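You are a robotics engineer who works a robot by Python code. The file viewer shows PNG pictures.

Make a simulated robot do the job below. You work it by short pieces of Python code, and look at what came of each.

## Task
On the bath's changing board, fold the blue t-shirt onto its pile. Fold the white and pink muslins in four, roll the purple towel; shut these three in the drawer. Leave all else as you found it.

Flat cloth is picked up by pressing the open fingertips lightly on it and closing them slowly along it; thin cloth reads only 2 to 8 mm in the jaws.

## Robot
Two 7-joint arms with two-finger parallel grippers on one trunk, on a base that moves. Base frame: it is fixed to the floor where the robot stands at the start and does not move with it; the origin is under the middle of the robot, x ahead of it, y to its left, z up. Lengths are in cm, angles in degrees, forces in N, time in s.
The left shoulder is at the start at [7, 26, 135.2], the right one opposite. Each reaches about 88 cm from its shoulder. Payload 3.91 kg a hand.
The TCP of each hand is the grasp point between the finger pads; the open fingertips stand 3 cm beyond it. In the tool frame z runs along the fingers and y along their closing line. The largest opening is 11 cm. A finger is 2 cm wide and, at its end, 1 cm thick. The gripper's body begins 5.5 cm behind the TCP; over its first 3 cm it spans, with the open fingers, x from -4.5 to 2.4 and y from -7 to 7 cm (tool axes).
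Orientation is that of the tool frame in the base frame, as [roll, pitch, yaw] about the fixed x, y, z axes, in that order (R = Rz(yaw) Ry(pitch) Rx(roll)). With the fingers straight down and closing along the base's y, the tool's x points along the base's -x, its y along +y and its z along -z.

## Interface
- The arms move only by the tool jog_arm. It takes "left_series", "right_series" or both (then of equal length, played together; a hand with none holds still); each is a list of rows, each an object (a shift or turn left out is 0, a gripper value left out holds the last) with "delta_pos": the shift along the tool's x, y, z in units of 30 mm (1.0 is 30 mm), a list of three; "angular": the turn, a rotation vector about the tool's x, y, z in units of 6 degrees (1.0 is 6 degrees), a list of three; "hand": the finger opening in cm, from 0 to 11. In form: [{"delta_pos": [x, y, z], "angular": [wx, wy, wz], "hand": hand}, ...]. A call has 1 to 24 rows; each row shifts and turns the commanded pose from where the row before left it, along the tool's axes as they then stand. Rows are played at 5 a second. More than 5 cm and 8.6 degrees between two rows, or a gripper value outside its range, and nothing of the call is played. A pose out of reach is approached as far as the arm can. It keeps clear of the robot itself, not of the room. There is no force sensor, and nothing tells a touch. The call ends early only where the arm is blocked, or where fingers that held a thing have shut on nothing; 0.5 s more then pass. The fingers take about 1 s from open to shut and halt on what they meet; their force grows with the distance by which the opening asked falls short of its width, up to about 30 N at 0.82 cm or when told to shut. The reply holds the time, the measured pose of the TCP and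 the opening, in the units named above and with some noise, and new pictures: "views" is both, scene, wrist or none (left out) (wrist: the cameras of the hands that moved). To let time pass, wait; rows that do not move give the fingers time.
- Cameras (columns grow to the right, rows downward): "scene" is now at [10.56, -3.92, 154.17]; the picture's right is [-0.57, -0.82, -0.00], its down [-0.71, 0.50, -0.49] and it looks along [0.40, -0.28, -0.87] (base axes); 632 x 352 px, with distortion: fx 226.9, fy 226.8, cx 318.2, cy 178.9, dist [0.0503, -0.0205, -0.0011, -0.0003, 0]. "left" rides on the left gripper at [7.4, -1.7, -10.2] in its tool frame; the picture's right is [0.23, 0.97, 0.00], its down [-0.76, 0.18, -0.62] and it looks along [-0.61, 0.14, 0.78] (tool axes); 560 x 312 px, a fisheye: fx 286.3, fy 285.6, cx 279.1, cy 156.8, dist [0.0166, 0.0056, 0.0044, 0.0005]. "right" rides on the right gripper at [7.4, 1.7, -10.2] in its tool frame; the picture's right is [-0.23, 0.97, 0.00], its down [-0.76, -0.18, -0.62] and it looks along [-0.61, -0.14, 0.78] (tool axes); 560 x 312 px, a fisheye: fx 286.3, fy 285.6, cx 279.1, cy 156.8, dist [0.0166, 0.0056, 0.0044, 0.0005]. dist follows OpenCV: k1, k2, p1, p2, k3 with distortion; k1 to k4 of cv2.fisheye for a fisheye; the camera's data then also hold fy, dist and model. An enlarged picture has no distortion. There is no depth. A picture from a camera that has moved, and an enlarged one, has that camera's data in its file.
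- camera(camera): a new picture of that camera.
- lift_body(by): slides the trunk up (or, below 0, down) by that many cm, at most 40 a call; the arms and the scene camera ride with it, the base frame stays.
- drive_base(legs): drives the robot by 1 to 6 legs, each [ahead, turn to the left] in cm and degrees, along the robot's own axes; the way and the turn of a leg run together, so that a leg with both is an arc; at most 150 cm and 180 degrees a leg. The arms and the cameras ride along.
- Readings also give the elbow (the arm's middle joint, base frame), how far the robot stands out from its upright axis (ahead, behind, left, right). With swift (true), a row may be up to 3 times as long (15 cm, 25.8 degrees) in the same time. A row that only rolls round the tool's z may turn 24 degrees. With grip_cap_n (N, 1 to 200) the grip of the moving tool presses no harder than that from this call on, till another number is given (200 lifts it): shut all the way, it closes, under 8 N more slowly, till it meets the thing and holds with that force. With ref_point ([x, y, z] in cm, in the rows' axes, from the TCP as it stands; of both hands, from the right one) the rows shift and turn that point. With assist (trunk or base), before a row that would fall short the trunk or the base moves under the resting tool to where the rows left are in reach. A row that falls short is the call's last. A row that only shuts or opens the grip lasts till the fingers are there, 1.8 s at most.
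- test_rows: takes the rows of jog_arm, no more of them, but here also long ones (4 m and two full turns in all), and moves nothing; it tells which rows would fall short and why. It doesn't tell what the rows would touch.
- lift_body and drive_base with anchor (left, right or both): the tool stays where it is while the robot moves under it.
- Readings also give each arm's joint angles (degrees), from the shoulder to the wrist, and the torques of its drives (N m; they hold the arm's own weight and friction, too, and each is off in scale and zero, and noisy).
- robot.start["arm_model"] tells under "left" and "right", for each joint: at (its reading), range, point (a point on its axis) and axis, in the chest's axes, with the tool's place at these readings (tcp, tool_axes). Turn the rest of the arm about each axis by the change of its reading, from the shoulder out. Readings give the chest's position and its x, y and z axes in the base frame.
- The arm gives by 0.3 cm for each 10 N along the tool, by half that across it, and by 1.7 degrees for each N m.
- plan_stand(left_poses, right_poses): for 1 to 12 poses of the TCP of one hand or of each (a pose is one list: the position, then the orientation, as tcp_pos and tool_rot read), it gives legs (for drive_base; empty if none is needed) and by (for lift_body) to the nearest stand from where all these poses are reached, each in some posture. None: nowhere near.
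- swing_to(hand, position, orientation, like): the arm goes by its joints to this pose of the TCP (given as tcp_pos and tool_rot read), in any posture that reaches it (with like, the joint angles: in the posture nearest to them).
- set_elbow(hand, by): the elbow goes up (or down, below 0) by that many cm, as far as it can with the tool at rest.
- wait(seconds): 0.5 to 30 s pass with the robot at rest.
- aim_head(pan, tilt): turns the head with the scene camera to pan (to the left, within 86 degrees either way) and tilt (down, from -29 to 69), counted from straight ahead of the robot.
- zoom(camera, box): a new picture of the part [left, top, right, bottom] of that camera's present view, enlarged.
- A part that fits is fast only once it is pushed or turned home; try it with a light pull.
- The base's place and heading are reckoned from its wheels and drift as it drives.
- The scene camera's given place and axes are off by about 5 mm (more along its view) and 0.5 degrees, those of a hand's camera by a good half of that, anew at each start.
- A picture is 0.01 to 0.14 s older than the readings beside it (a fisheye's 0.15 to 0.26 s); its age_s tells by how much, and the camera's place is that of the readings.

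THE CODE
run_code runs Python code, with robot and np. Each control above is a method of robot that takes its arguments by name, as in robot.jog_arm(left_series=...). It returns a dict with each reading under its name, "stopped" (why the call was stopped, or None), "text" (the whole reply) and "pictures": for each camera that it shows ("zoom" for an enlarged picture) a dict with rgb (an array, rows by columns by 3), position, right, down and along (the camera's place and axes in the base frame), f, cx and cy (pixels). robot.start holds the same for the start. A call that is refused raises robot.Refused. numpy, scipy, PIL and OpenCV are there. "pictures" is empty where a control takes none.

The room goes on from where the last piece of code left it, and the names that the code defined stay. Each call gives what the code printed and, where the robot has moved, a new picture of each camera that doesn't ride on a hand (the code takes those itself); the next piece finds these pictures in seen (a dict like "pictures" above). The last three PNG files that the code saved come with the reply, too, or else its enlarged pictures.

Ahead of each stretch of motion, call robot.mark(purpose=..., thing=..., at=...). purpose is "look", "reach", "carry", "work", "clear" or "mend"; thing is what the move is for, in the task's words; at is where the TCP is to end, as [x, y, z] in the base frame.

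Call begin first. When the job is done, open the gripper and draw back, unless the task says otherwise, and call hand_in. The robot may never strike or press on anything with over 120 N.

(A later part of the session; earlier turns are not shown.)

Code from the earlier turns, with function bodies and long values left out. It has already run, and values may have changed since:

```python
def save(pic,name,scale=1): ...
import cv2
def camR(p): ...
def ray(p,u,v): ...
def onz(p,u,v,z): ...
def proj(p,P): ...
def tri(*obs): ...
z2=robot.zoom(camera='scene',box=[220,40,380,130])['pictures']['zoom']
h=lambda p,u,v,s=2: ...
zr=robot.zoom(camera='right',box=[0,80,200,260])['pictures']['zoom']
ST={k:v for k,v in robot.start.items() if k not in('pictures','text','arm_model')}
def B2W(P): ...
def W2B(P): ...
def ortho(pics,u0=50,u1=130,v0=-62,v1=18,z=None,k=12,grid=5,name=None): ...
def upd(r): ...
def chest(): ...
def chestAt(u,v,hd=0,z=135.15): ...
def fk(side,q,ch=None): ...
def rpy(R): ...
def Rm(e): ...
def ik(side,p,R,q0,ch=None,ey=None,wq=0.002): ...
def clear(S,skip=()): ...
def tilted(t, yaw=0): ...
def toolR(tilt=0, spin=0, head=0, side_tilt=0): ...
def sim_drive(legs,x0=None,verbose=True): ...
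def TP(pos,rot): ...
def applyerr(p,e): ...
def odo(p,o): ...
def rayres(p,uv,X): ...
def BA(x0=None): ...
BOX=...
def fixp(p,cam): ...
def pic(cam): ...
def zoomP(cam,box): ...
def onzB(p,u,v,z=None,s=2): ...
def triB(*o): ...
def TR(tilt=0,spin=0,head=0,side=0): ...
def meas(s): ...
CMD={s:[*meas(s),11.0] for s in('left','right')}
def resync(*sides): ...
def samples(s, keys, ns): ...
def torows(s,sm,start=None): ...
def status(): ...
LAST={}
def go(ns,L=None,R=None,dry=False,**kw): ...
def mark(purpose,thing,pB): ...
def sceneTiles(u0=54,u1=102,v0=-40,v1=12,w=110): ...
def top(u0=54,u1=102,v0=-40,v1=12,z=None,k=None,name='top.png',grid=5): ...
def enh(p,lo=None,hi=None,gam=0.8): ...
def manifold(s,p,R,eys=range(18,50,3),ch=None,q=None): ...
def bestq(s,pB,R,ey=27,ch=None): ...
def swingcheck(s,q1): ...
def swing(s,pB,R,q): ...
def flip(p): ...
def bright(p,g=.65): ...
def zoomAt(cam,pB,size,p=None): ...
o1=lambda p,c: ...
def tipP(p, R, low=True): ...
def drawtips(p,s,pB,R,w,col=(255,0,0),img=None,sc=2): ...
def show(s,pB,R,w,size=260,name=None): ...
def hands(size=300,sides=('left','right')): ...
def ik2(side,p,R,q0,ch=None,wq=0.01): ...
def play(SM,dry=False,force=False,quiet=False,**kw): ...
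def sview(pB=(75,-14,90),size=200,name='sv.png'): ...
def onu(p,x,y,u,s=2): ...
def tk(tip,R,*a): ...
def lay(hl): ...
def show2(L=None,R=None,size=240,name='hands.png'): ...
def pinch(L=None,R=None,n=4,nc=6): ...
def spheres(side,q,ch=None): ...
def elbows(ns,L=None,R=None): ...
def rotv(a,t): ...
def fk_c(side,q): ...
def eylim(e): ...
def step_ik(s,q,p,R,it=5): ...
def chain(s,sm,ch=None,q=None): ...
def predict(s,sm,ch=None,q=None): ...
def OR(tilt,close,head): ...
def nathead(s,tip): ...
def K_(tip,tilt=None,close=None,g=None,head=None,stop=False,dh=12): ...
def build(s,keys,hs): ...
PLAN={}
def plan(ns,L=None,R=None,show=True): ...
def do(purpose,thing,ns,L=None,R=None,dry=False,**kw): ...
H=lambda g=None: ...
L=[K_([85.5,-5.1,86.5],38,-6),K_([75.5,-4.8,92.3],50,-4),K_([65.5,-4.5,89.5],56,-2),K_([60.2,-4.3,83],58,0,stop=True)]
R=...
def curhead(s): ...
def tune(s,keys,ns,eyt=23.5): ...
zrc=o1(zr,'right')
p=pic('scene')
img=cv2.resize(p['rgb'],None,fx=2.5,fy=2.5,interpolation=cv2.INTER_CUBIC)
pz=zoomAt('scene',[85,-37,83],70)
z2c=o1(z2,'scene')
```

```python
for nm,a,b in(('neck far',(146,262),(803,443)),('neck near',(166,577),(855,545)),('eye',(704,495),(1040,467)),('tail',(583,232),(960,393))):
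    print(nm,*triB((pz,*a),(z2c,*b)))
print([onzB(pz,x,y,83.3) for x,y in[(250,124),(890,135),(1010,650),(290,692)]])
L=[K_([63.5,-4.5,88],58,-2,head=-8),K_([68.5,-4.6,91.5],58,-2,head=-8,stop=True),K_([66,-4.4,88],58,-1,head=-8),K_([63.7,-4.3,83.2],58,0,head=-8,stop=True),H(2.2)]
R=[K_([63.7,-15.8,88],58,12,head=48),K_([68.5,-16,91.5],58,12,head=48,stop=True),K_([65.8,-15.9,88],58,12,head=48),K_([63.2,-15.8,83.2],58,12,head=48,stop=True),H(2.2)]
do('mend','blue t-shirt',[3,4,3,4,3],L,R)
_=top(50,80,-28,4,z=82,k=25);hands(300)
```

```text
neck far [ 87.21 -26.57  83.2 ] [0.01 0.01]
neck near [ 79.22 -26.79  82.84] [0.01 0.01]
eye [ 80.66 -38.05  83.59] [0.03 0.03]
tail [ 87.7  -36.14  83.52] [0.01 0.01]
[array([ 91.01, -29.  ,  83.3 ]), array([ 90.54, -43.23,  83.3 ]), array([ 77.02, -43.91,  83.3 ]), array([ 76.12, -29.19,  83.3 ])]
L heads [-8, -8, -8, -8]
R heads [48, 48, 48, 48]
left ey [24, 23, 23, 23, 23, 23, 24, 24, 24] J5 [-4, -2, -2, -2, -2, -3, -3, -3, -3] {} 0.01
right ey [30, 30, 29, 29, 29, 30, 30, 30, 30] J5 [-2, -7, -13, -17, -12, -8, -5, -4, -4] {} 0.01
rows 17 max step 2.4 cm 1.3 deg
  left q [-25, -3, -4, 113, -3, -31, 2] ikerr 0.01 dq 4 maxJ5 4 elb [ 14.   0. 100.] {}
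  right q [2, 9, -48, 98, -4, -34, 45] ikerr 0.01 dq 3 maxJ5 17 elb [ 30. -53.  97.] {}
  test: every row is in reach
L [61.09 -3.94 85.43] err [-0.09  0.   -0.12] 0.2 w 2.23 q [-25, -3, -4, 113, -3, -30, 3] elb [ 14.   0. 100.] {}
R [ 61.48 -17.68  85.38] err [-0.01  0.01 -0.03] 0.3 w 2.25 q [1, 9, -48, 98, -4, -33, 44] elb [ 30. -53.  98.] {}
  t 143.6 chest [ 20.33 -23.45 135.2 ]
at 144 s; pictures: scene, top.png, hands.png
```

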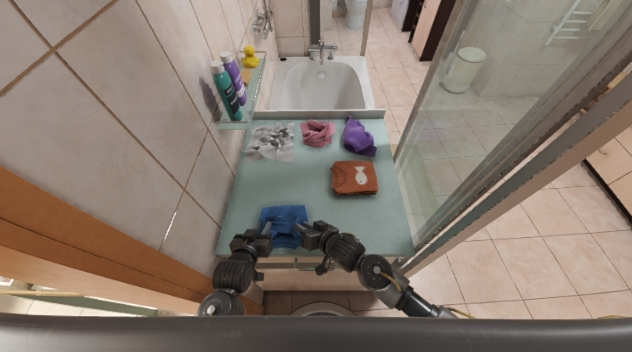

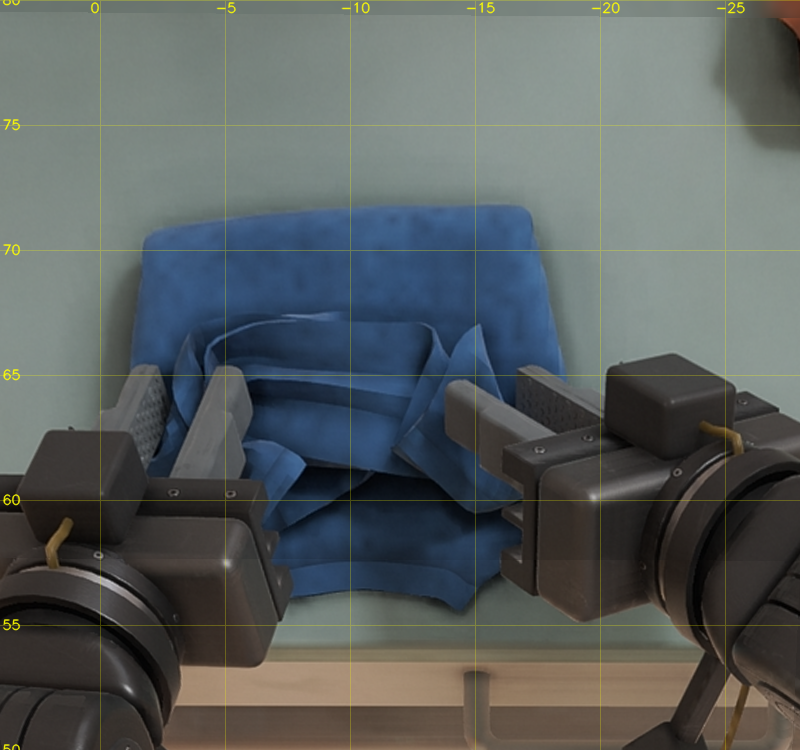

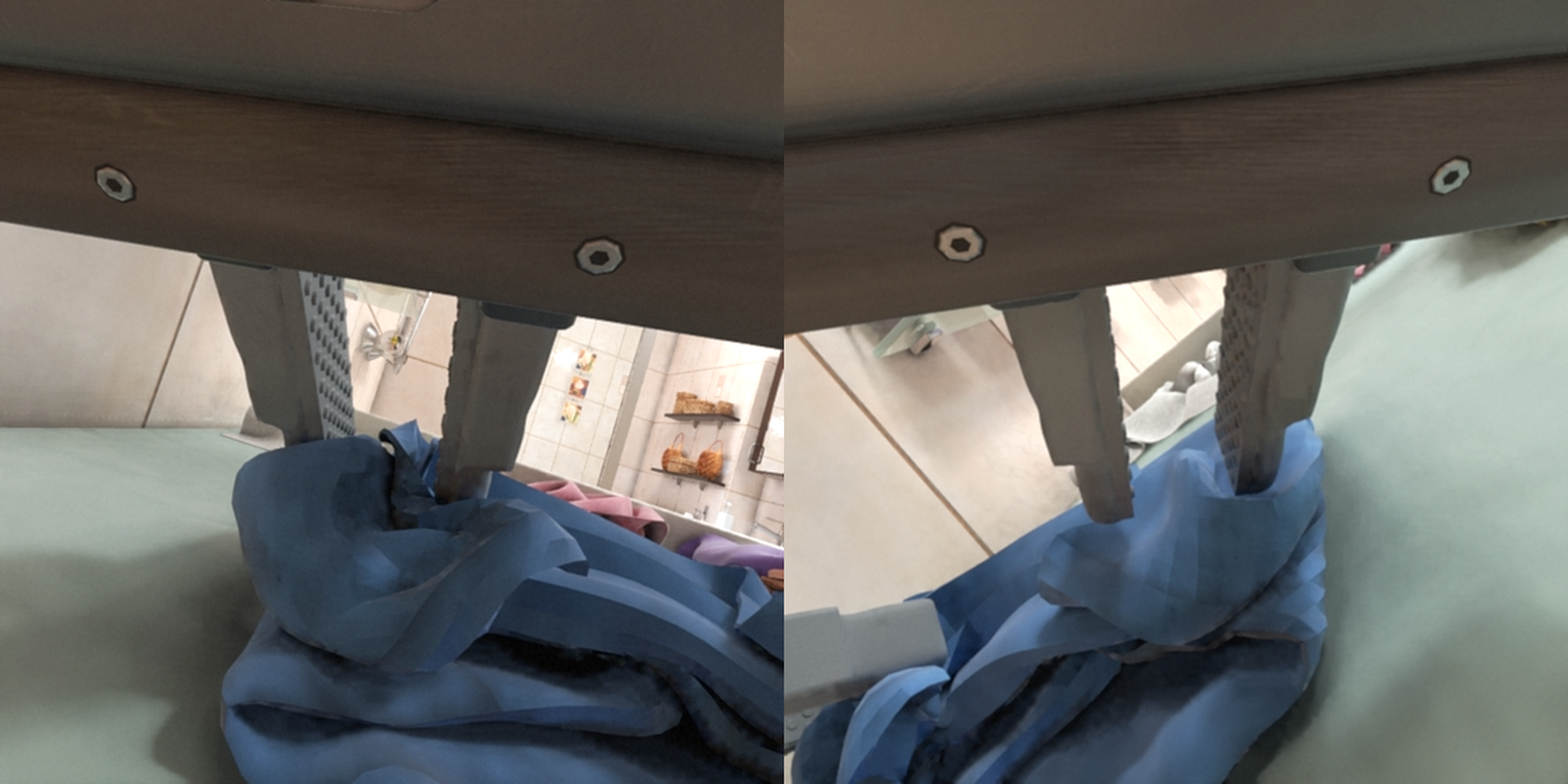

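```python
L=[K_([62.5,-4.2,87.5],52,-5,2.6,head=-8),K_([63,-6.5,90],36,-40,3.4),K_([65.5,-9.5,88],22,-88,4.2)]
R=[K_([62.3,-16.8,87.5],55,12,2.6,head=48),K_([58,-28,89],50,10,3),K_([56,-38,88],45,5,3)]
do('mend','blue t-shirt',[3,7,9],L,R)
_=top(50,80,-28,4,z=84,k=25);hands(312,('left',))
```

```text
L heads [-8, -15, -18]
R heads [48, 31, 8]
left ey [24, 23, 23, 24, 25, 26, 24, 24, 23, 24] J5 [-2, 0, 1, 2, 6, 3, 0, -4, -7, -9] {} 0.01
right ey [30, 30, 32, 34, 34, 34, 33, 31, 30, 29] J5 [-5, -7, -3, 7, 19, 28, 36, 43, 48, 51] {} 0.0
rows 19 max step 2.0 cm 6.6 deg
  left q [-1, -3, -13, 117, -9, -95, -67] ikerr 0.01 dq 7 maxJ5 9 elb [30.  0. 97.] {}
  right q [-23, 7, -39, 130, 51, -53, -25] ikerr 0.00 dq 7 maxJ5 51 elb [ 15. -52.  99.] {}
  test: every row is in reach
L [64.34 -9.19 90.8 ] err [-0.09 -0.04 -0.1 ] 0.3 w 4.12 q [-1, -1, -15, 117, -5, -95, -68] elb [30.  1. 97.] {}
R [ 53.85 -38.34  90.75] err [-0.05 -0.03 -0.01] 0.5 w 2.85 q [-23, 8, -39, 130, 50, -53, -23] elb [ 15. -53. 100.] {}
  t 148.1 chest [ 20.35 -23.46 135.19]
at 148 s; pictures: scene, top.png, hands.png
```

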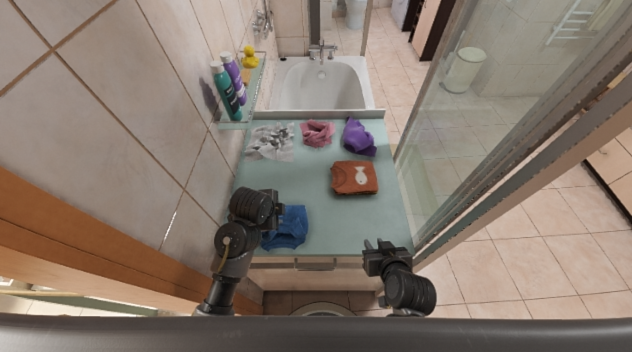

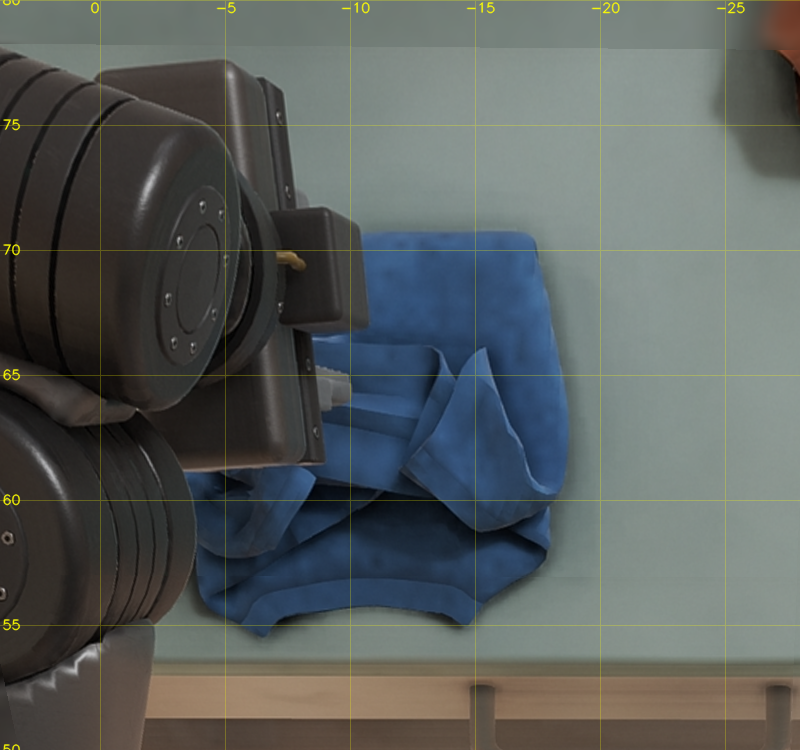

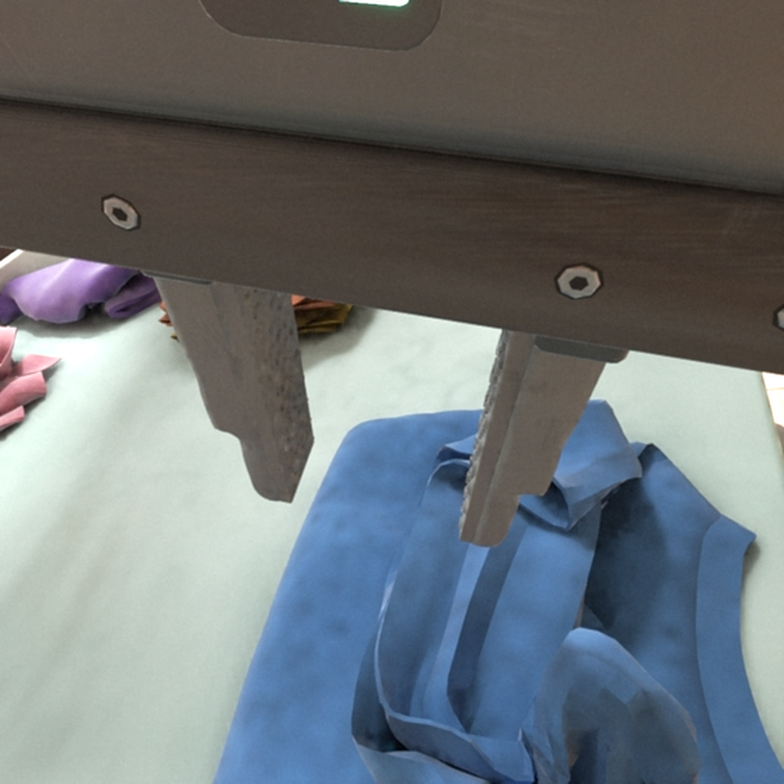

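```python
def sc_obs(u,v,z):
    p=LAST['T'][0];x,y=proj(p,B2W([u,v,z]))[0];return (p,x,y,1)
zl=LAST['left']
for nm,a,b in(('tipR',(66.1,-15.4),(438,452)),('innerR',(66.1,-13.3),(441,463)),('flapR',(61.2,-12.1),(569,530)),('neckR',(55,-14.7),(755,540)),('foldR',(70.6,-17),(358,424))):
    print(nm,*triB(sc_obs(*a,84),(zl,*b,1.4)))
for z_ in(82,83,84): print(z_,onzB(zl,388,600,z_,1.4),onzB(zl,378,680,z_,1.4),onzB(zl,353,735,z_,1.4))
```

```text
tipR [ 66.6  -15.29  82.95] [0.01 0.01]
innerR [ 65.74 -13.39  84.56] [0.08 0.08]
flapR [ 61.57 -11.96  83.08] [0. 0.]
neckR [ 56.23 -14.19  79.94] [0.06 0.06]
foldR [ 70.89 -16.96  82.98] [0.22 0.22]
82 [67.35 -9.54 82.  ] [66.92 -6.99 82.  ] [67.21 -5.41 82.  ]
83 [66.87 -9.04 83.  ] [66.46 -6.64 83.  ] [66.74 -5.15 83.  ]
84 [66.39 -8.54 84.  ] [66.01 -6.29 84.  ] [66.26 -4.89 84.  ]
at 148 s; pictures: none, as the robot has not moved
```

```python
L=[K_([66.0,-9.7,82.0],12,-90,4.2,stop=True),H(4.2),H(0),H(0)]
do('mend','blue t-shirt',[6,1,6,1],L);hands(312,('left',))
```

```text
L heads [-19]
left ey [24, 24, 24, 24, 24, 24, 24] J5 [-5, -6, -6, -6, -6, -6, -6] {} 0.0
rows 14 max step 1.4 cm 2.3 deg
  left q [3, -2, -15, 103, -6, -95, -69] ikerr 0.00 dq 3 maxJ5 6 elb [32.  0. 98.] {}
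  test: every row is in reach
L [65.29 -9.51 84.91] err [-0.12 -0.02 -0.09] 0.2 w 0.3 q [3, -2, -15, 103, -6, -95, -69] elb [32.  0. 98.] {}
R [ 53.84 -38.32  90.73] err [-0.06 -0.01 -0.03] 0.5 w 2.85 q [-23, 8, -39, 130, 49, -53, -23] elb [ 15. -53. 100.] {}
  t 152.2 chest [ 20.31 -23.45 135.19]
at 152 s; pictures: scene, hands.png
```

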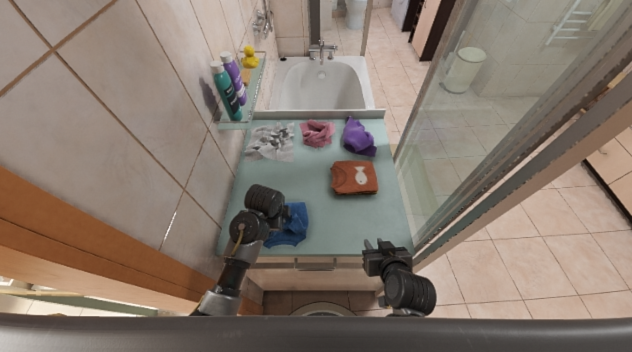

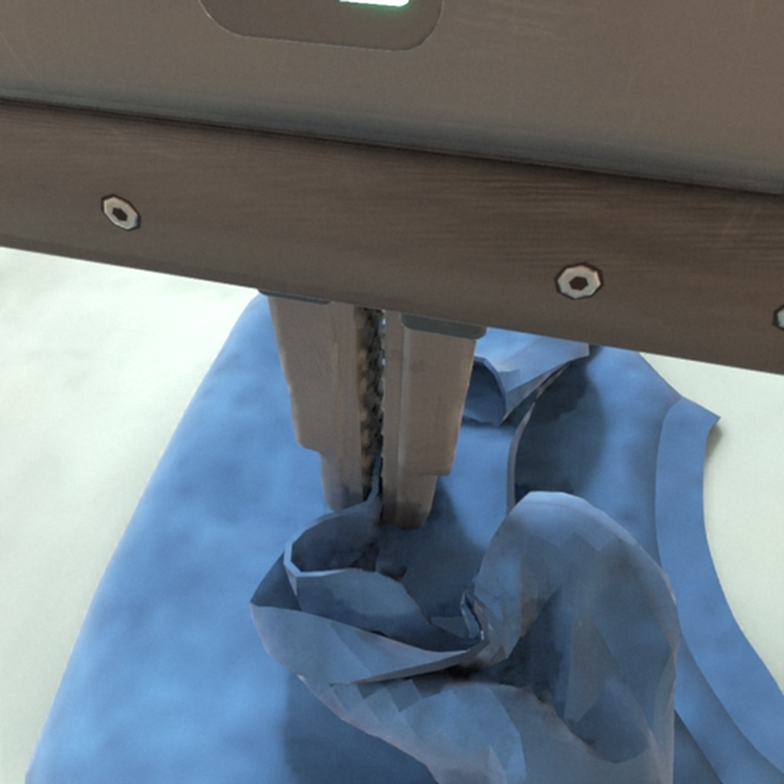

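```python
L=[K_([64.5,-9.8,86],22,-90),K_([60,-9.9,88],36,-90),K_([55.8,-10,84.5],50,-90),K_([55.8,-10,82.2],54,-90,stop=True)]
do('mend','blue t-shirt',[3,4,4,3],L);hands(312,('left',));_=top(50,80,-28,4,z=82,k=25)
```

```text
L heads [-20, -22, -23, -22]
left ey [24, 24, 25, 23, 23, 24, 24] J5 [-6, -7, -7, -10, -16, -15, -14] {} 0.0
rows 14 max step 1.8 cm 4.0 deg
  left q [-33, -3, -5, 116, -14, -31, -76] ikerr 0.00 dq 9 maxJ5 16 elb [  9.   1. 102.] {}
  test: every row is in reach
L [53.4  -9.13 84.15] err [-0.15 -0.04 -0.08] 0.3 w 0.3 q [-33, 0, -9, 116, -10, -31, -75] elb [  9.   2. 102.] {}
R [ 53.86 -38.31  90.73] err [-0.05  0.   -0.03] 0.4 w 2.85 q [-23, 8, -39, 130, 50, -53, -24] elb [ 15. -53.  99.] {}
  t 155.6 chest [ 20.32 -23.44 135.1 ]
at 156 s; pictures: scene, hands.png, top.png
```

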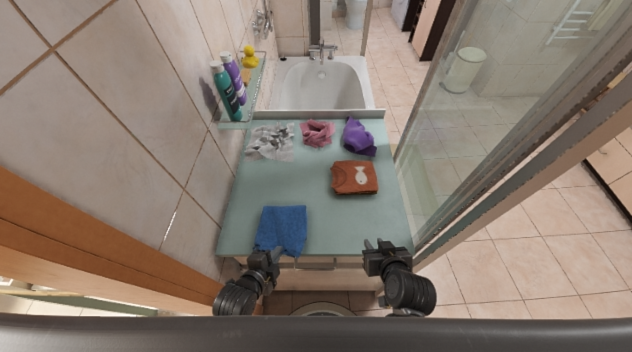

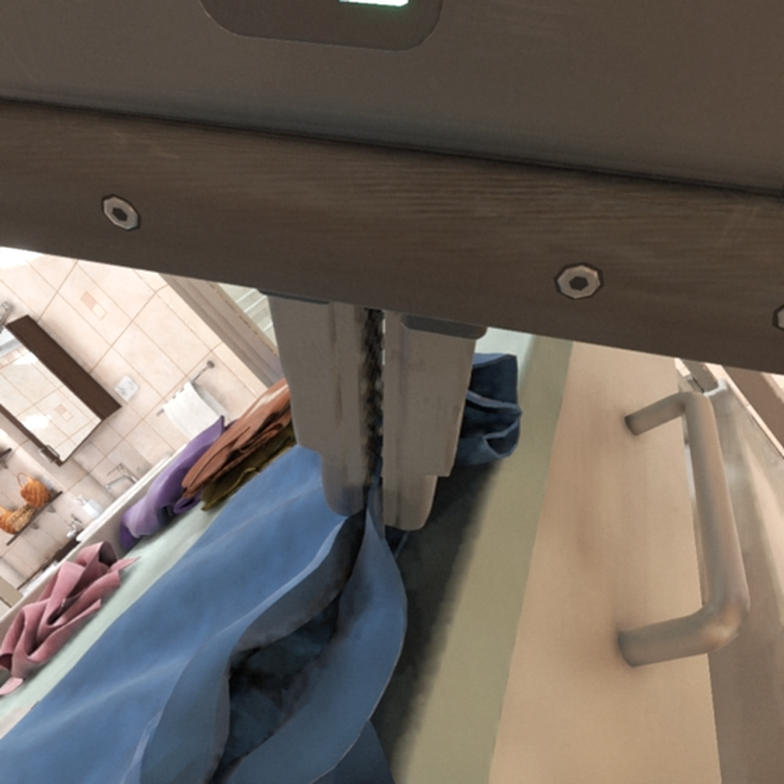

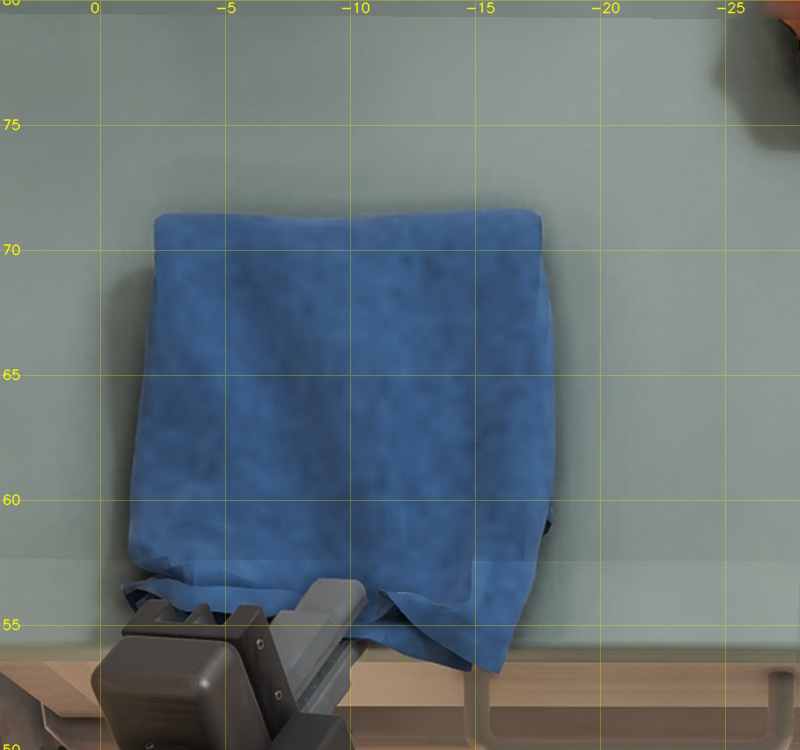

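```python
def low2c(p,t,w,hd=0):
    # tip centre such that the lower finger's outer tip corner is at p
    t=np.radians(t);n=np.array([np.cos(t)*np.cos(np.radians(hd)),np.cos(t)*np.sin(np.radians(hd)),np.sin(t)]);return np.array(p,float)+(w/2+.85)*n
L=[K_([55.8,-10,82.6],54,-91,2.0,head=-21),K_([52.5,-10,84],60,-94,3.2,head=-12),K_(low2c([51.8,-9.9,80.2],66,5.4,-5),66,-95,5.4,head=-5,stop=True)]
do('reach','blue t-shirt',[3,4,4],L);hands(312,('left',))
f1=zoomAt('left',[57,-10,80.5],150);save(bright(f1,.6),'f1.png',2)
```

```text
L heads [-21, -12, -5]
left ey [26, 26, 24, 22, 20, 20] J5 [-10, -9, -5, -1, 3, 5] {} 0.0
rows 11 max step 1.3 cm 3.7 deg
  left q [-41, -9, -12, 111, 5, -5, -104] ikerr 0.00 dq 5 maxJ5 10 elb [  5.  -4. 105.] {}
  test: every row is in reach
L [50.36 -9.85 84.53] err [-0.15 -0.06 -0.13] 0.2 w 5.43 q [-41, -9, -12, 111, 5, -5, -104] elb [  5.  -4. 105.] {}
R [ 53.85 -38.33  90.72] err [-0.05 -0.02 -0.04] 0.5 w 2.85 q [-23, 8, -39, 130, 50, -53, -24] elb [ 15. -53.  99.] {}
  t 158.2 chest [ 20.33 -23.47 135.1 ]
at 158 s; pictures: scene, hands.png, f1.png
```

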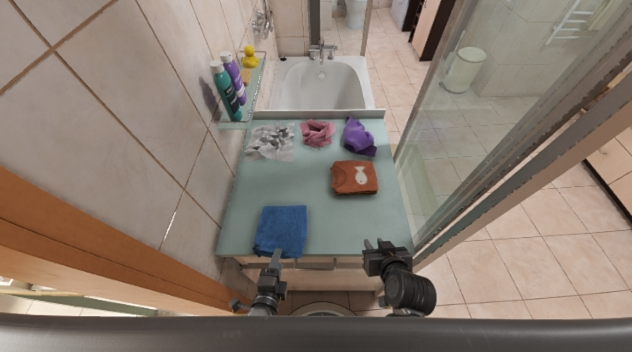

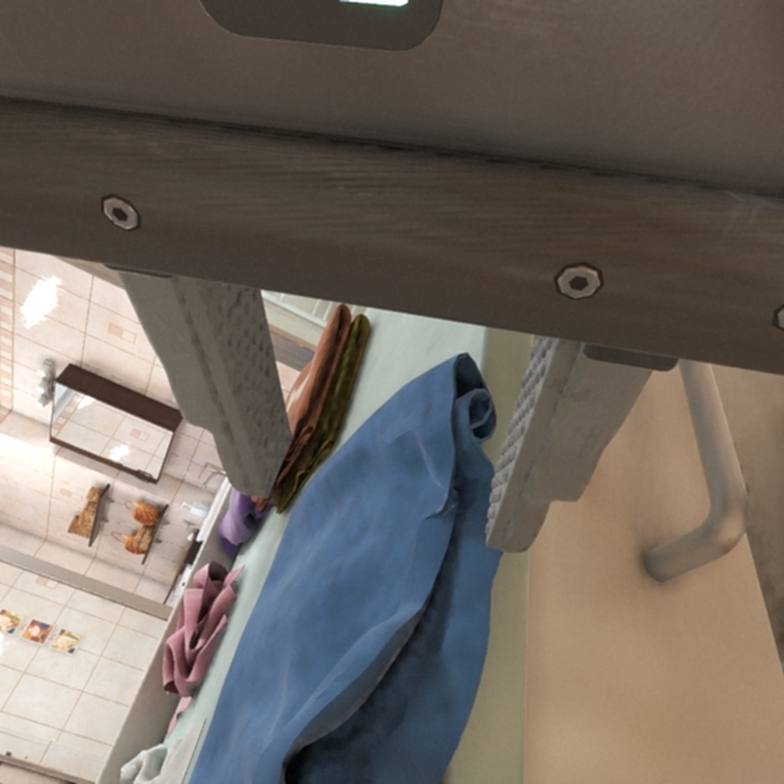

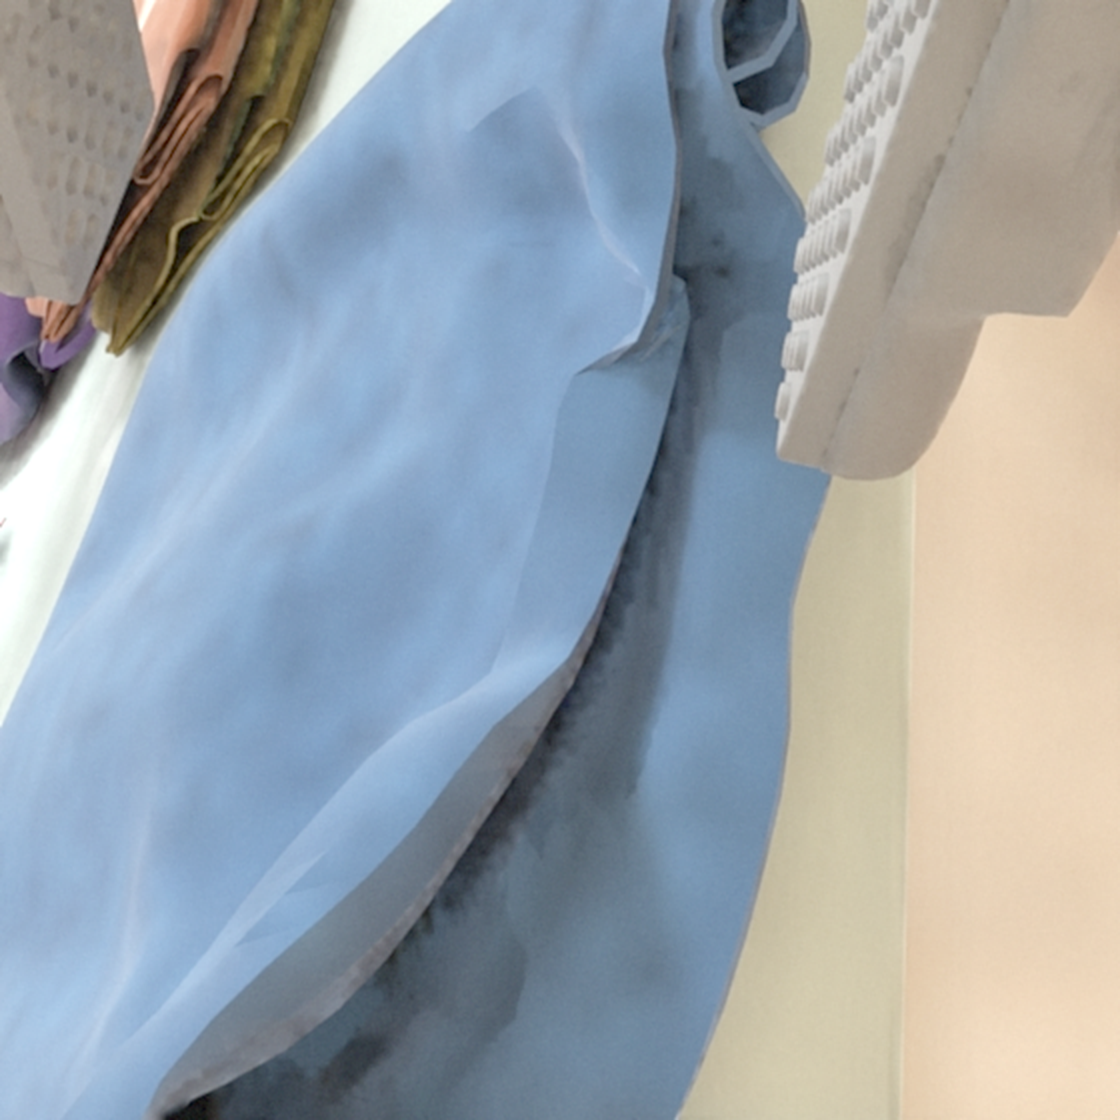

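```python
_=top(50,66,-20,2,z=80,k=45,grid=1)
print([onzB(f1,x,y,zz) for x,y in[(828,485),(790,620),(770,860)] for zz in(80,80.6)])
```

```text
[array([52.81, -9.37, 80.  ]), array([51.86, -8.76, 80.6 ]), array([53.25, -8.38, 80.  ]), array([52.26, -7.85, 80.6 ]), array([53.31, -6.6 , 80.  ]), array([52.32, -6.22, 80.6 ])]
at 158 s; pictures: top.png
```

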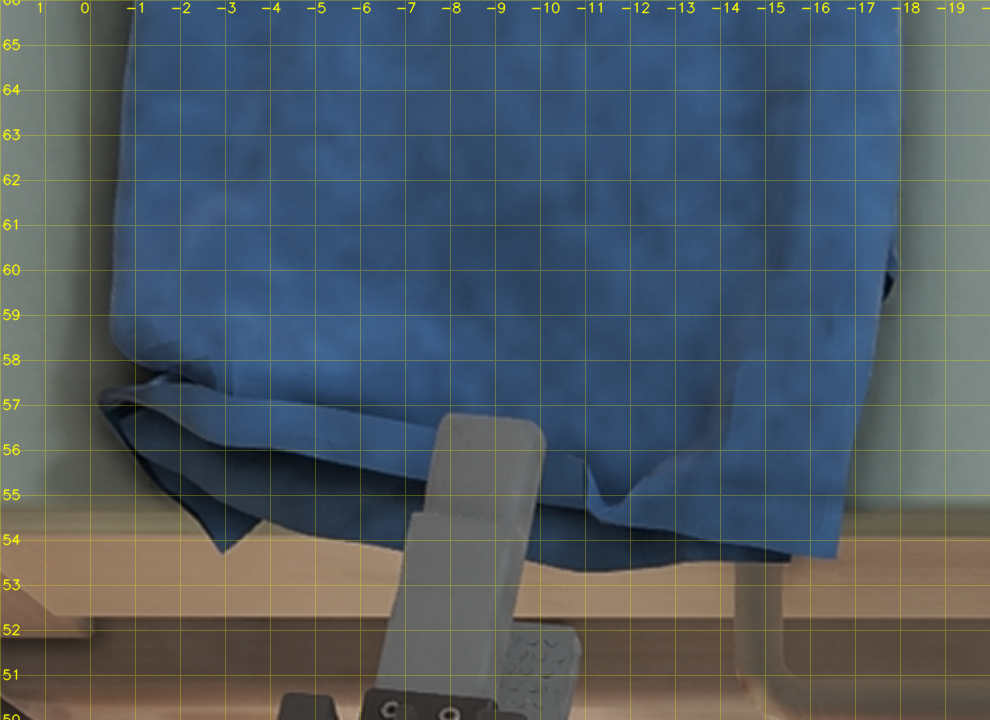

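```python
k=lambda p,w=6,t=66,**kw:K_(low2c(p,t,w,-5),t,-95,w,head=-5,**kw)
L=[k([52,-9.7,77.9]),k([54.0,-9.6,78.0],stop=True),k([54.1,-9.6,80.25],stop=True),k([60.3,-9.6,80.2],stop=True)]
do('reach','blue t-shirt',[3,3,3,7],L);hands(312,('left',));_=top(50,80,-28,4,z=82,k=25)
```

```text
L heads [-5, -5, -5, -5]
left ey [20, 20, 20, 20, 20, 20, 20, 20] J5 [5, 4, 4, 4, 5, 5, 6, 6] {} 0.01
rows 16 max step 1.3 cm 0.0 deg
  left q [-29, -9, -11, 107, 7, -14, -103] ikerr 0.01 dq 2 maxJ5 7 elb [ 12.  -4. 101.] {}
  test: every row is in reach
L [58.91 -9.53 84.97] err [-0.22 -0.04  0.03] 0.1 w 6.07 q [-29, -8, -13, 108, 8, -14, -102] elb [ 12.  -3. 101.] {}
R [ 53.8  -38.34  90.73] err [-0.1  -0.03 -0.03] 0.4 w 2.85 q [-23, 8, -39, 130, 50, -53, -24] elb [ 15. -53. 100.] {}
  t 162.0 chest [ 20.25 -23.47 135.13]
at 162 s; pictures: scene, hands.png, top.png
```

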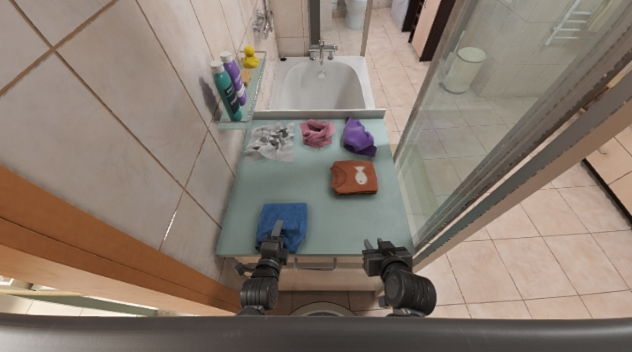

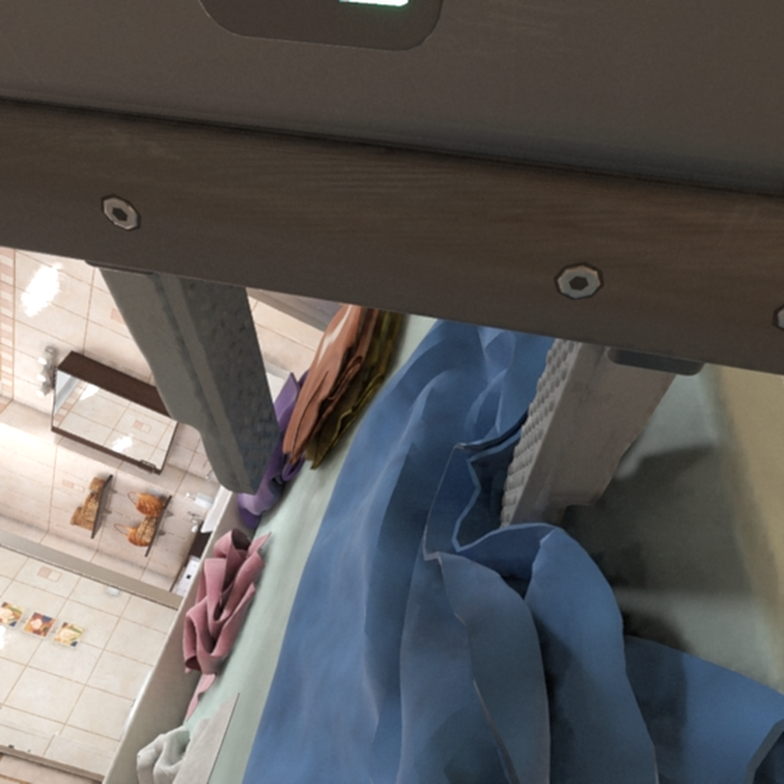

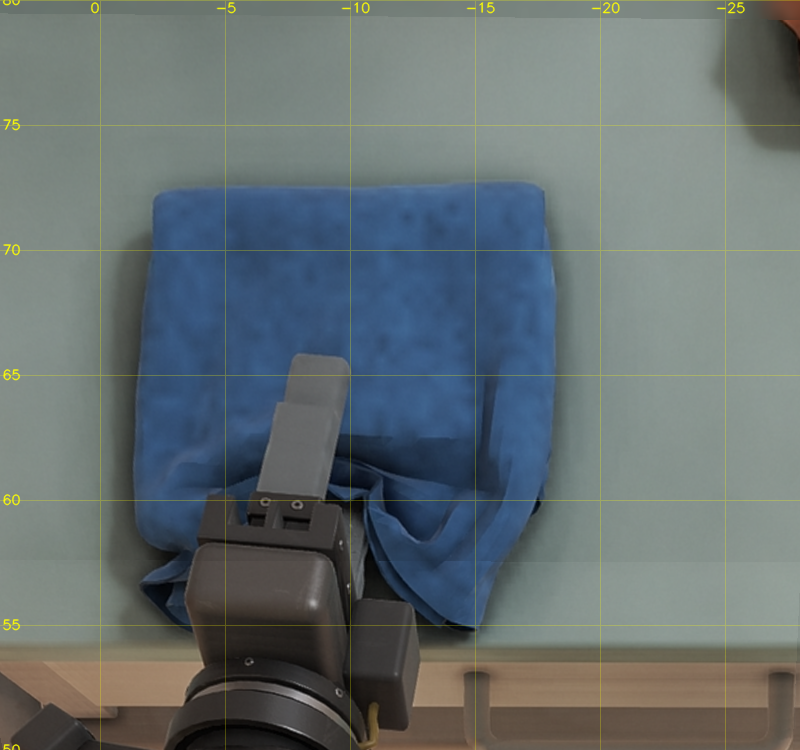

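```python
L=[K_(low2c([60.4,-9.6,80.9],66,0.4,-5),66,-95,0,head=-5,stop=True),H(0),K_([55.3,-9.8,82.3],64,-97,0,head=-7,stop=True)]
do('mend','blue t-shirt',[7,2,6],L);hands(312,('left',));_=top(50,80,-28,4,z=82,k=25)
for nm,tip,t,c,hd_ in(('pick',[70,-10,80],20,90,75),('pick',[70,-10,80],15,90,65),('hang',[83.5,-29,98],35,180,25),('end',[83.5,-42,85],30,180,25),('end',[83.5,-42,85],30,180,45),('pick',[70,-10,80],15,-90,55)):
    R_=OR(t,c,hd_);q,e=bestq('right',tipP(tip,R_),R_,ey=22);print(nm,t,c,hd_,q.round(0),round(e,2))
```

```text
L heads [-5, -7]
left ey [20, 21, 21, 21, 21, 21, 22, 22] J5 [8, 8, 8, 8, 8, 7, 7, 7] {} 0.0
rows 15 max step 1.3 cm 0.7 deg
  left q [-37, -5, -14, 110, 7, -10, -102] ikerr 0.00 dq 2 maxJ5 8 elb [  7.  -2. 103.] {}
  test: every row is in reach
L [52.44 -9.52 83.45] err [-0.19 -0.05 -0.17] 0.1 w 0.23 q [-37, -5, -14, 109, 7, -9, -101] elb [  7.  -1. 103.] {}
R [ 53.86 -38.33  90.73] err [-0.04 -0.02 -0.03] 0.5 w 2.85 q [-23, 8, -39, 130, 50, -53, -24] elb [ 15. -53. 100.] {}
  t 165.5 chest [ 20.33 -23.45 135.13]
pick 20 90 75 [ 39. -11. -49.  51. -55. -52.  13.] 0.02
pick 15 90 65 [ 31. -16. -37.  54. -41. -70.  -9.] 0.02
hang 35 180 25 [  24.  -12.  -10.   96.  -11.  -88. -157.] 0.01
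end 30 180 25 [  20.   -7.   11.   83.  -24.  -75. -165.] 0.0
end 30 180 45 [  28.   -8.   26.   72.  -52.  -78. -151.] 0.0
pick 15 -90 55 [ 31. -16. -40.  56. -38. -70. 171.] 0.02
at 168 s; pictures: scene, hands.png, top.png
```

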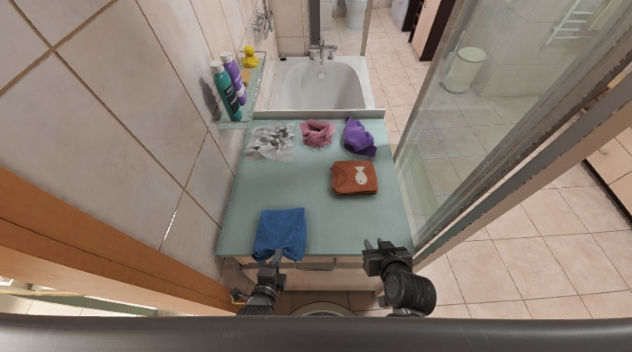

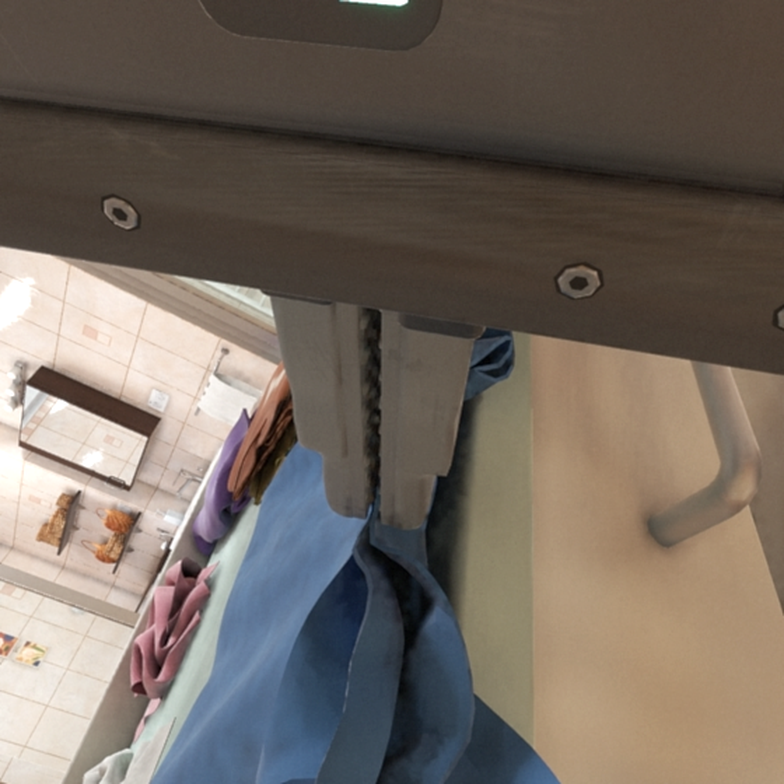

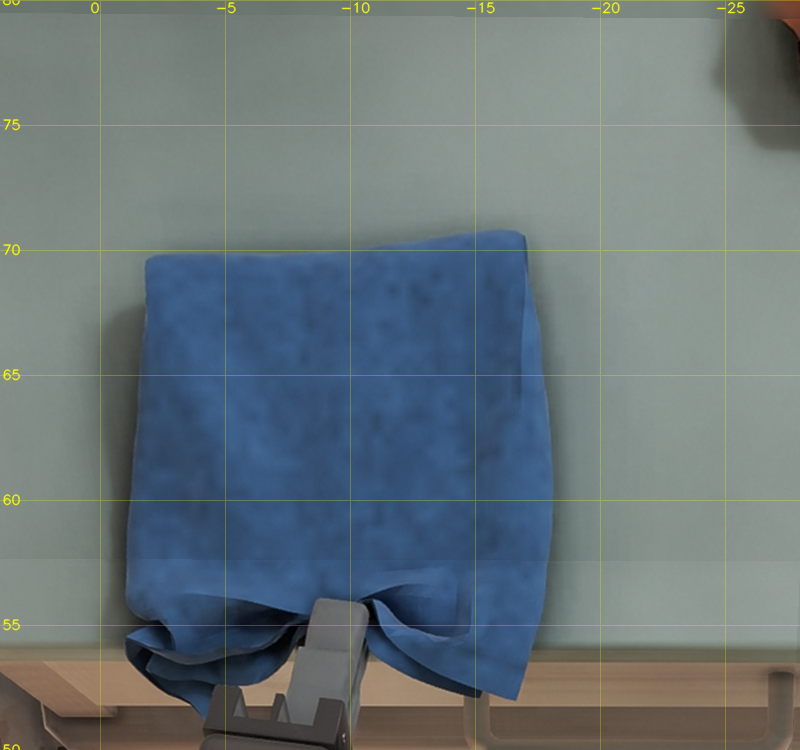

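```python
L=[K_([55.2,-9.8,82.6],64,-97,2.2,head=-7),K_([51,-9,84],62,-90,3),K_([50,-3,86],55,-55,3.5),K_([52,1,87],50,-25,4)]
R=[H(3),K_([58,-35,88.5],42,15,3.4),K_([63,-21,89],30,55,4),K_([68.5,-9.5,85.5],19,92,4.6,head=78)]
do('reach','blue t-shirt',[3,4,7,8],L,R,dry=True)
```

```text
L heads [-7, -14, -5, 2]
R heads [25, 43, 78]
left ey [22, 22, 23, 26, 27, 26, 25, 24, 24, 23, 23] J5 [7, 7, 5, 1, -1, 0, 2, 3, 4, 5, 5] {} 0.01
right ey [29, 29, 32, 39, 41, 33, 32, 29, 26, 22, 19] J5 [51, 51, 45, 23, -12, -69, -81, -80, -76, -72, -69] {'post': (-4.1, 5), 'glass': (-1.5, 5)} 0.01
rows 22 max step 2.5 cm 6.5 deg
  left q [-42, -4, -3, 132, 6, -39, -34] ikerr 0.01 dq 5 maxJ5 7 elb [  4.  -0. 105.] {}
  right q [52, -9, -69, 61, -69, -38, 45] ikerr 0.01 dq 29 maxJ5 83 elb [ 57. -41. 113.] {'post': (-4.1, 5), 'glass': (-1.5, 5)}
  test: every row is in reach
at 168 s; pictures: scene
```

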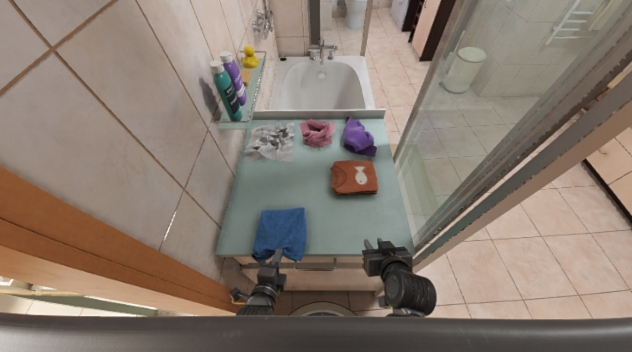

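```python
L=[K_([55.2,-9.8,82.6],64,-97,2.2,head=-7),K_([51,-9,84],62,-90,3),K_([50,-3,86],55,-55,3.5),K_([52,1,87],50,-25,4)]
R=[K_([56.5,-37,87.5],47,10,3),K_([58.5,-32,86.5],48,25,3.4),K_([64,-19,86.5],40,60,4),K_([68.3,-9.5,85.3],15,92,4.6)]
do('reach','blue t-shirt',[3,4,7,9],L,R,dry=True)
```

```text
L heads [-7, -14, -5, 2]
R heads [10, 20, 43, 47]
left ey [22, 22, 23, 26, 27, 26, 25, 24, 24, 23, 23, 23] J5 [7, 7, 5, 1, -1, 0, 2, 3, 4, 4, 5, 6] {} 0.01
right ey [29, 30, 32, 33, 33, 32, 29, 25, 21, 19, 17, 15] J5 [50, 47, 42, 35, 27, 12, -9, -25, -35, -59, -69, -71] {} 0.01
rows 23 max step 2.2 cm 5.5 deg
  left q [-42, -4, -3, 132, 6, -39, -34] ikerr 0.01 dq 5 maxJ5 7 elb [  4.  -0. 105.] {}
  right q [47, -13, -63, 60, -71, -56, 43] ikerr 0.01 dq 12 maxJ5 71 elb [ 55. -38. 112.] {}
  test: every row is in reach
at 168 s; pictures: scene
```

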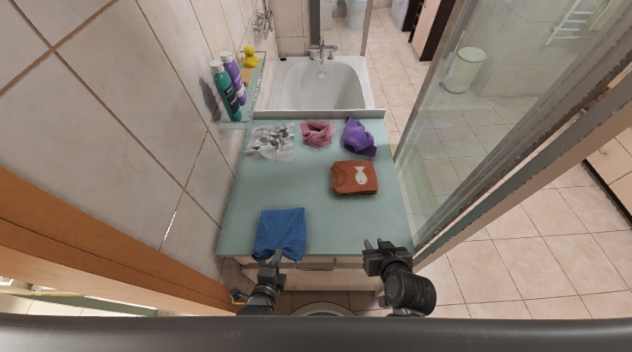

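```python
KLa,KRa,nsa=PLAN['L'],PLAN['R'],PLAN['ns']
import copy,contextlib
@contextlib.contextmanager
def whatif(ns,L=None,R=None):
    sv_=(copy.deepcopy(CMD),dict(ST))
    for s,K in(('left',L),('right',R)):
        if K:
            sm=samples(s,K,ns);Q,_,_=chain(s,sm);ST[s+'_joint angles']=Q[-1].tolist();CMD[s]=list(sm[-1])
    try: yield
    finally:
        CMD.update(sv_[0]);ST.clear();ST.update(sv_[1])
with whatif(nsa,KLa,KRa):
    _,K1=plan([5],R=[K_([68.6,-9.5,80.5],14,92,4.4,head=47,stop=True)])
    with whatif([5],None,K1):
        RT=[K_([67.5,-10,88],26,94),K_([69,-12,99],44,105),K_([79,-21,101.5],46,160),K_([83.5,-27,99],42,180,stop=True)]
        _,K2=plan([5,6,9,4],R=RT);print(predict('right',samples('right',K2,[5,6,9,4]))[0][::4].round(0))
        with whatif([5,6,9,4],None,K2):
            _,K3=plan([5,6],R=[K_([83.5,-35,93.5],36,180),K_([83.5,-42.3,85.5],30,180,stop=True)]);print(predict('right',samples('right',K3,[5,6]))[0][::5].round(0))
```

```text
R heads [47]
right ey [15, 15, 15] J5 [-69, -63, -58] {} 0.19
R heads [39, 25, 7, -7]
right ey [15, 17, 18, 19, 21, 20, 17, 17, 17, 20, 22, 23] J5 [-59, -60, -63, -64, -64, -70, -78, -76, -81, -81, -81, -80] {'post': (1.9, 4), 'glass': (1.7, 5)} 0.01
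[[ 42. -12. -62.  57. -59. -58.  28.]
 [ 34.  -8. -53.  81. -63. -73.  27.]
 [ 36.  -4. -58.  99. -64. -83.  28.]
 [ 30. -10. -43. 102. -78. -94.  11.]
 [ 33. -11. -36.  98. -81. -98. -22.]
 [ 42.  -3. -41.  93. -81. -91. -44.]]
R heads [-34, -52]
right ey [23, 22, 23, 25, 27, 27] J5 [-82, -82, -82, -80, -73, -69] {'post': (-2.0, 5), 'glass': (-2.6, 5)} 0.0
[[ 44.  -2. -38.  82. -82. -95. -63.]
 [ 44.  -1. -33.  67. -81. -99. -71.]
 [ 49.   6. -48.  55. -69. -82. -77.]]
at 168 s; pictures: none, as the robot has not moved
```

```python
L=[K_([55.2,-9.8,82.6],64,-97,2.2,head=-7),K_([52,-9.6,85],60,-96,3),K_([58,-9.5,88],42,-92,4),K_([68.3,-9.5,85.5],16,-88,4.6)]
nsa=[3,3,5,7];KLa,_=plan(nsa,L)
with whatif(nsa,KLa):
    K1,_=plan([5],L=[K_([68.6,-9.5,80.5],12,-88,4.4,stop=True)])
    with whatif([5],K1):
        LT=[K_([67.5,-10,88],26,-86),K_([69,-12,99],46,-75),K_([79,-21,101.5],48,-20),K_([83.5,-27,99],46,0,stop=True)]
        K2,_=plan([5,6,9,4],L=LT);print(predict('left',samples('left',K2,[5,6,9,4]))[0][::4].round(0))
        with whatif([5,6,9,4],K2):
            K3,_=plan([5,6],L=[K_([83.5,-35,93.5],44,0),K_([83.5,-42.3,85.5],44,0,stop=True)]);print(predict('left',samples('left',K3,[5,6]))[0][::5].round(0))
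```

```text
L heads [-7, -17, -20, -17]
left ey [22, 22, 25, 27, 26, 26, 25, 25, 24] J5 [7, 7, 2, -1, -2, -3, -5, -2, -2] {} 0.01
L heads [-17]
left ey [24, 24, 24] J5 [-2, -2, -2] {} 0.0
L heads [-20, -20, -23, -22]
left ey [24, 24, 23, 22, 23, 23, 22, 23, 23, 22, 20, 18] J5 [-2, -2, -2, -1, 0, 0, 2, 4, 10, 17, 24, 19] {} 0.0
[[  5.  -2. -15. 100.  -2. -91. -71.]
 [ -1.  -3. -13. 116.  -2. -90. -72.]
 [ -2.  -4. -14. 128.  -0. -86. -67.]
 [ -1.  -5. -17. 130.   2. -82. -54.]
 [ 10.  -3. -26. 121.  10. -82. -23.]
 [ 20.  -7. -33. 106.  24. -79.  -4.]]
L heads [-31, -39]
left ey [18, 18, 17, 17, 16, 15] J5 [13, 1, -6, -10, -13, -16] {} 0.0
[[ 25. -10. -34.  91.  13. -72.  24.]
 [ 32. -11. -41.  72.  -8. -59.  54.]
 [ 46. -13. -69.  46. -16. -35.  91.]]
at 168 s; pictures: none, as the robot has not moved
```

```python
mark('reach','blue t-shirt',KLa[-1][0]);go(nsa,L=KLa)
_=top(48,78,-28,4,z=82,k=25)
RLg=OR(10,-88,-17);gL=tipP([68.6,-9.5,80.5],RLg);show2((gL,RLg,4.6),size=312)
```

```text
rows 18 max step 2.0 cm 5.1 deg
  left q [5, -2, -15, 107, -2, -96, -71] ikerr 0.01 dq 10 maxJ5 7 elb [34.  0. 98.] {}
  test: every row is in reach
L [67.33 -9.31 88.37] err [-0.18 -0.06 -0.09] 0.1 w 4.65 q [5, -1, -17, 107, 2, -96, -73] elb [34.  1. 98.] {}
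R [ 53.83 -38.31  90.74] err [-0.07 -0.01 -0.02] 0.4 w 2.85 q [-23, 8, -39, 130, 50, -53, -23] elb [ 15. -53. 100.] {}
  t 173.0 chest [ 20.29 -23.44 135.16]
at 173 s; pictures: scene, top.png, hands.png
```

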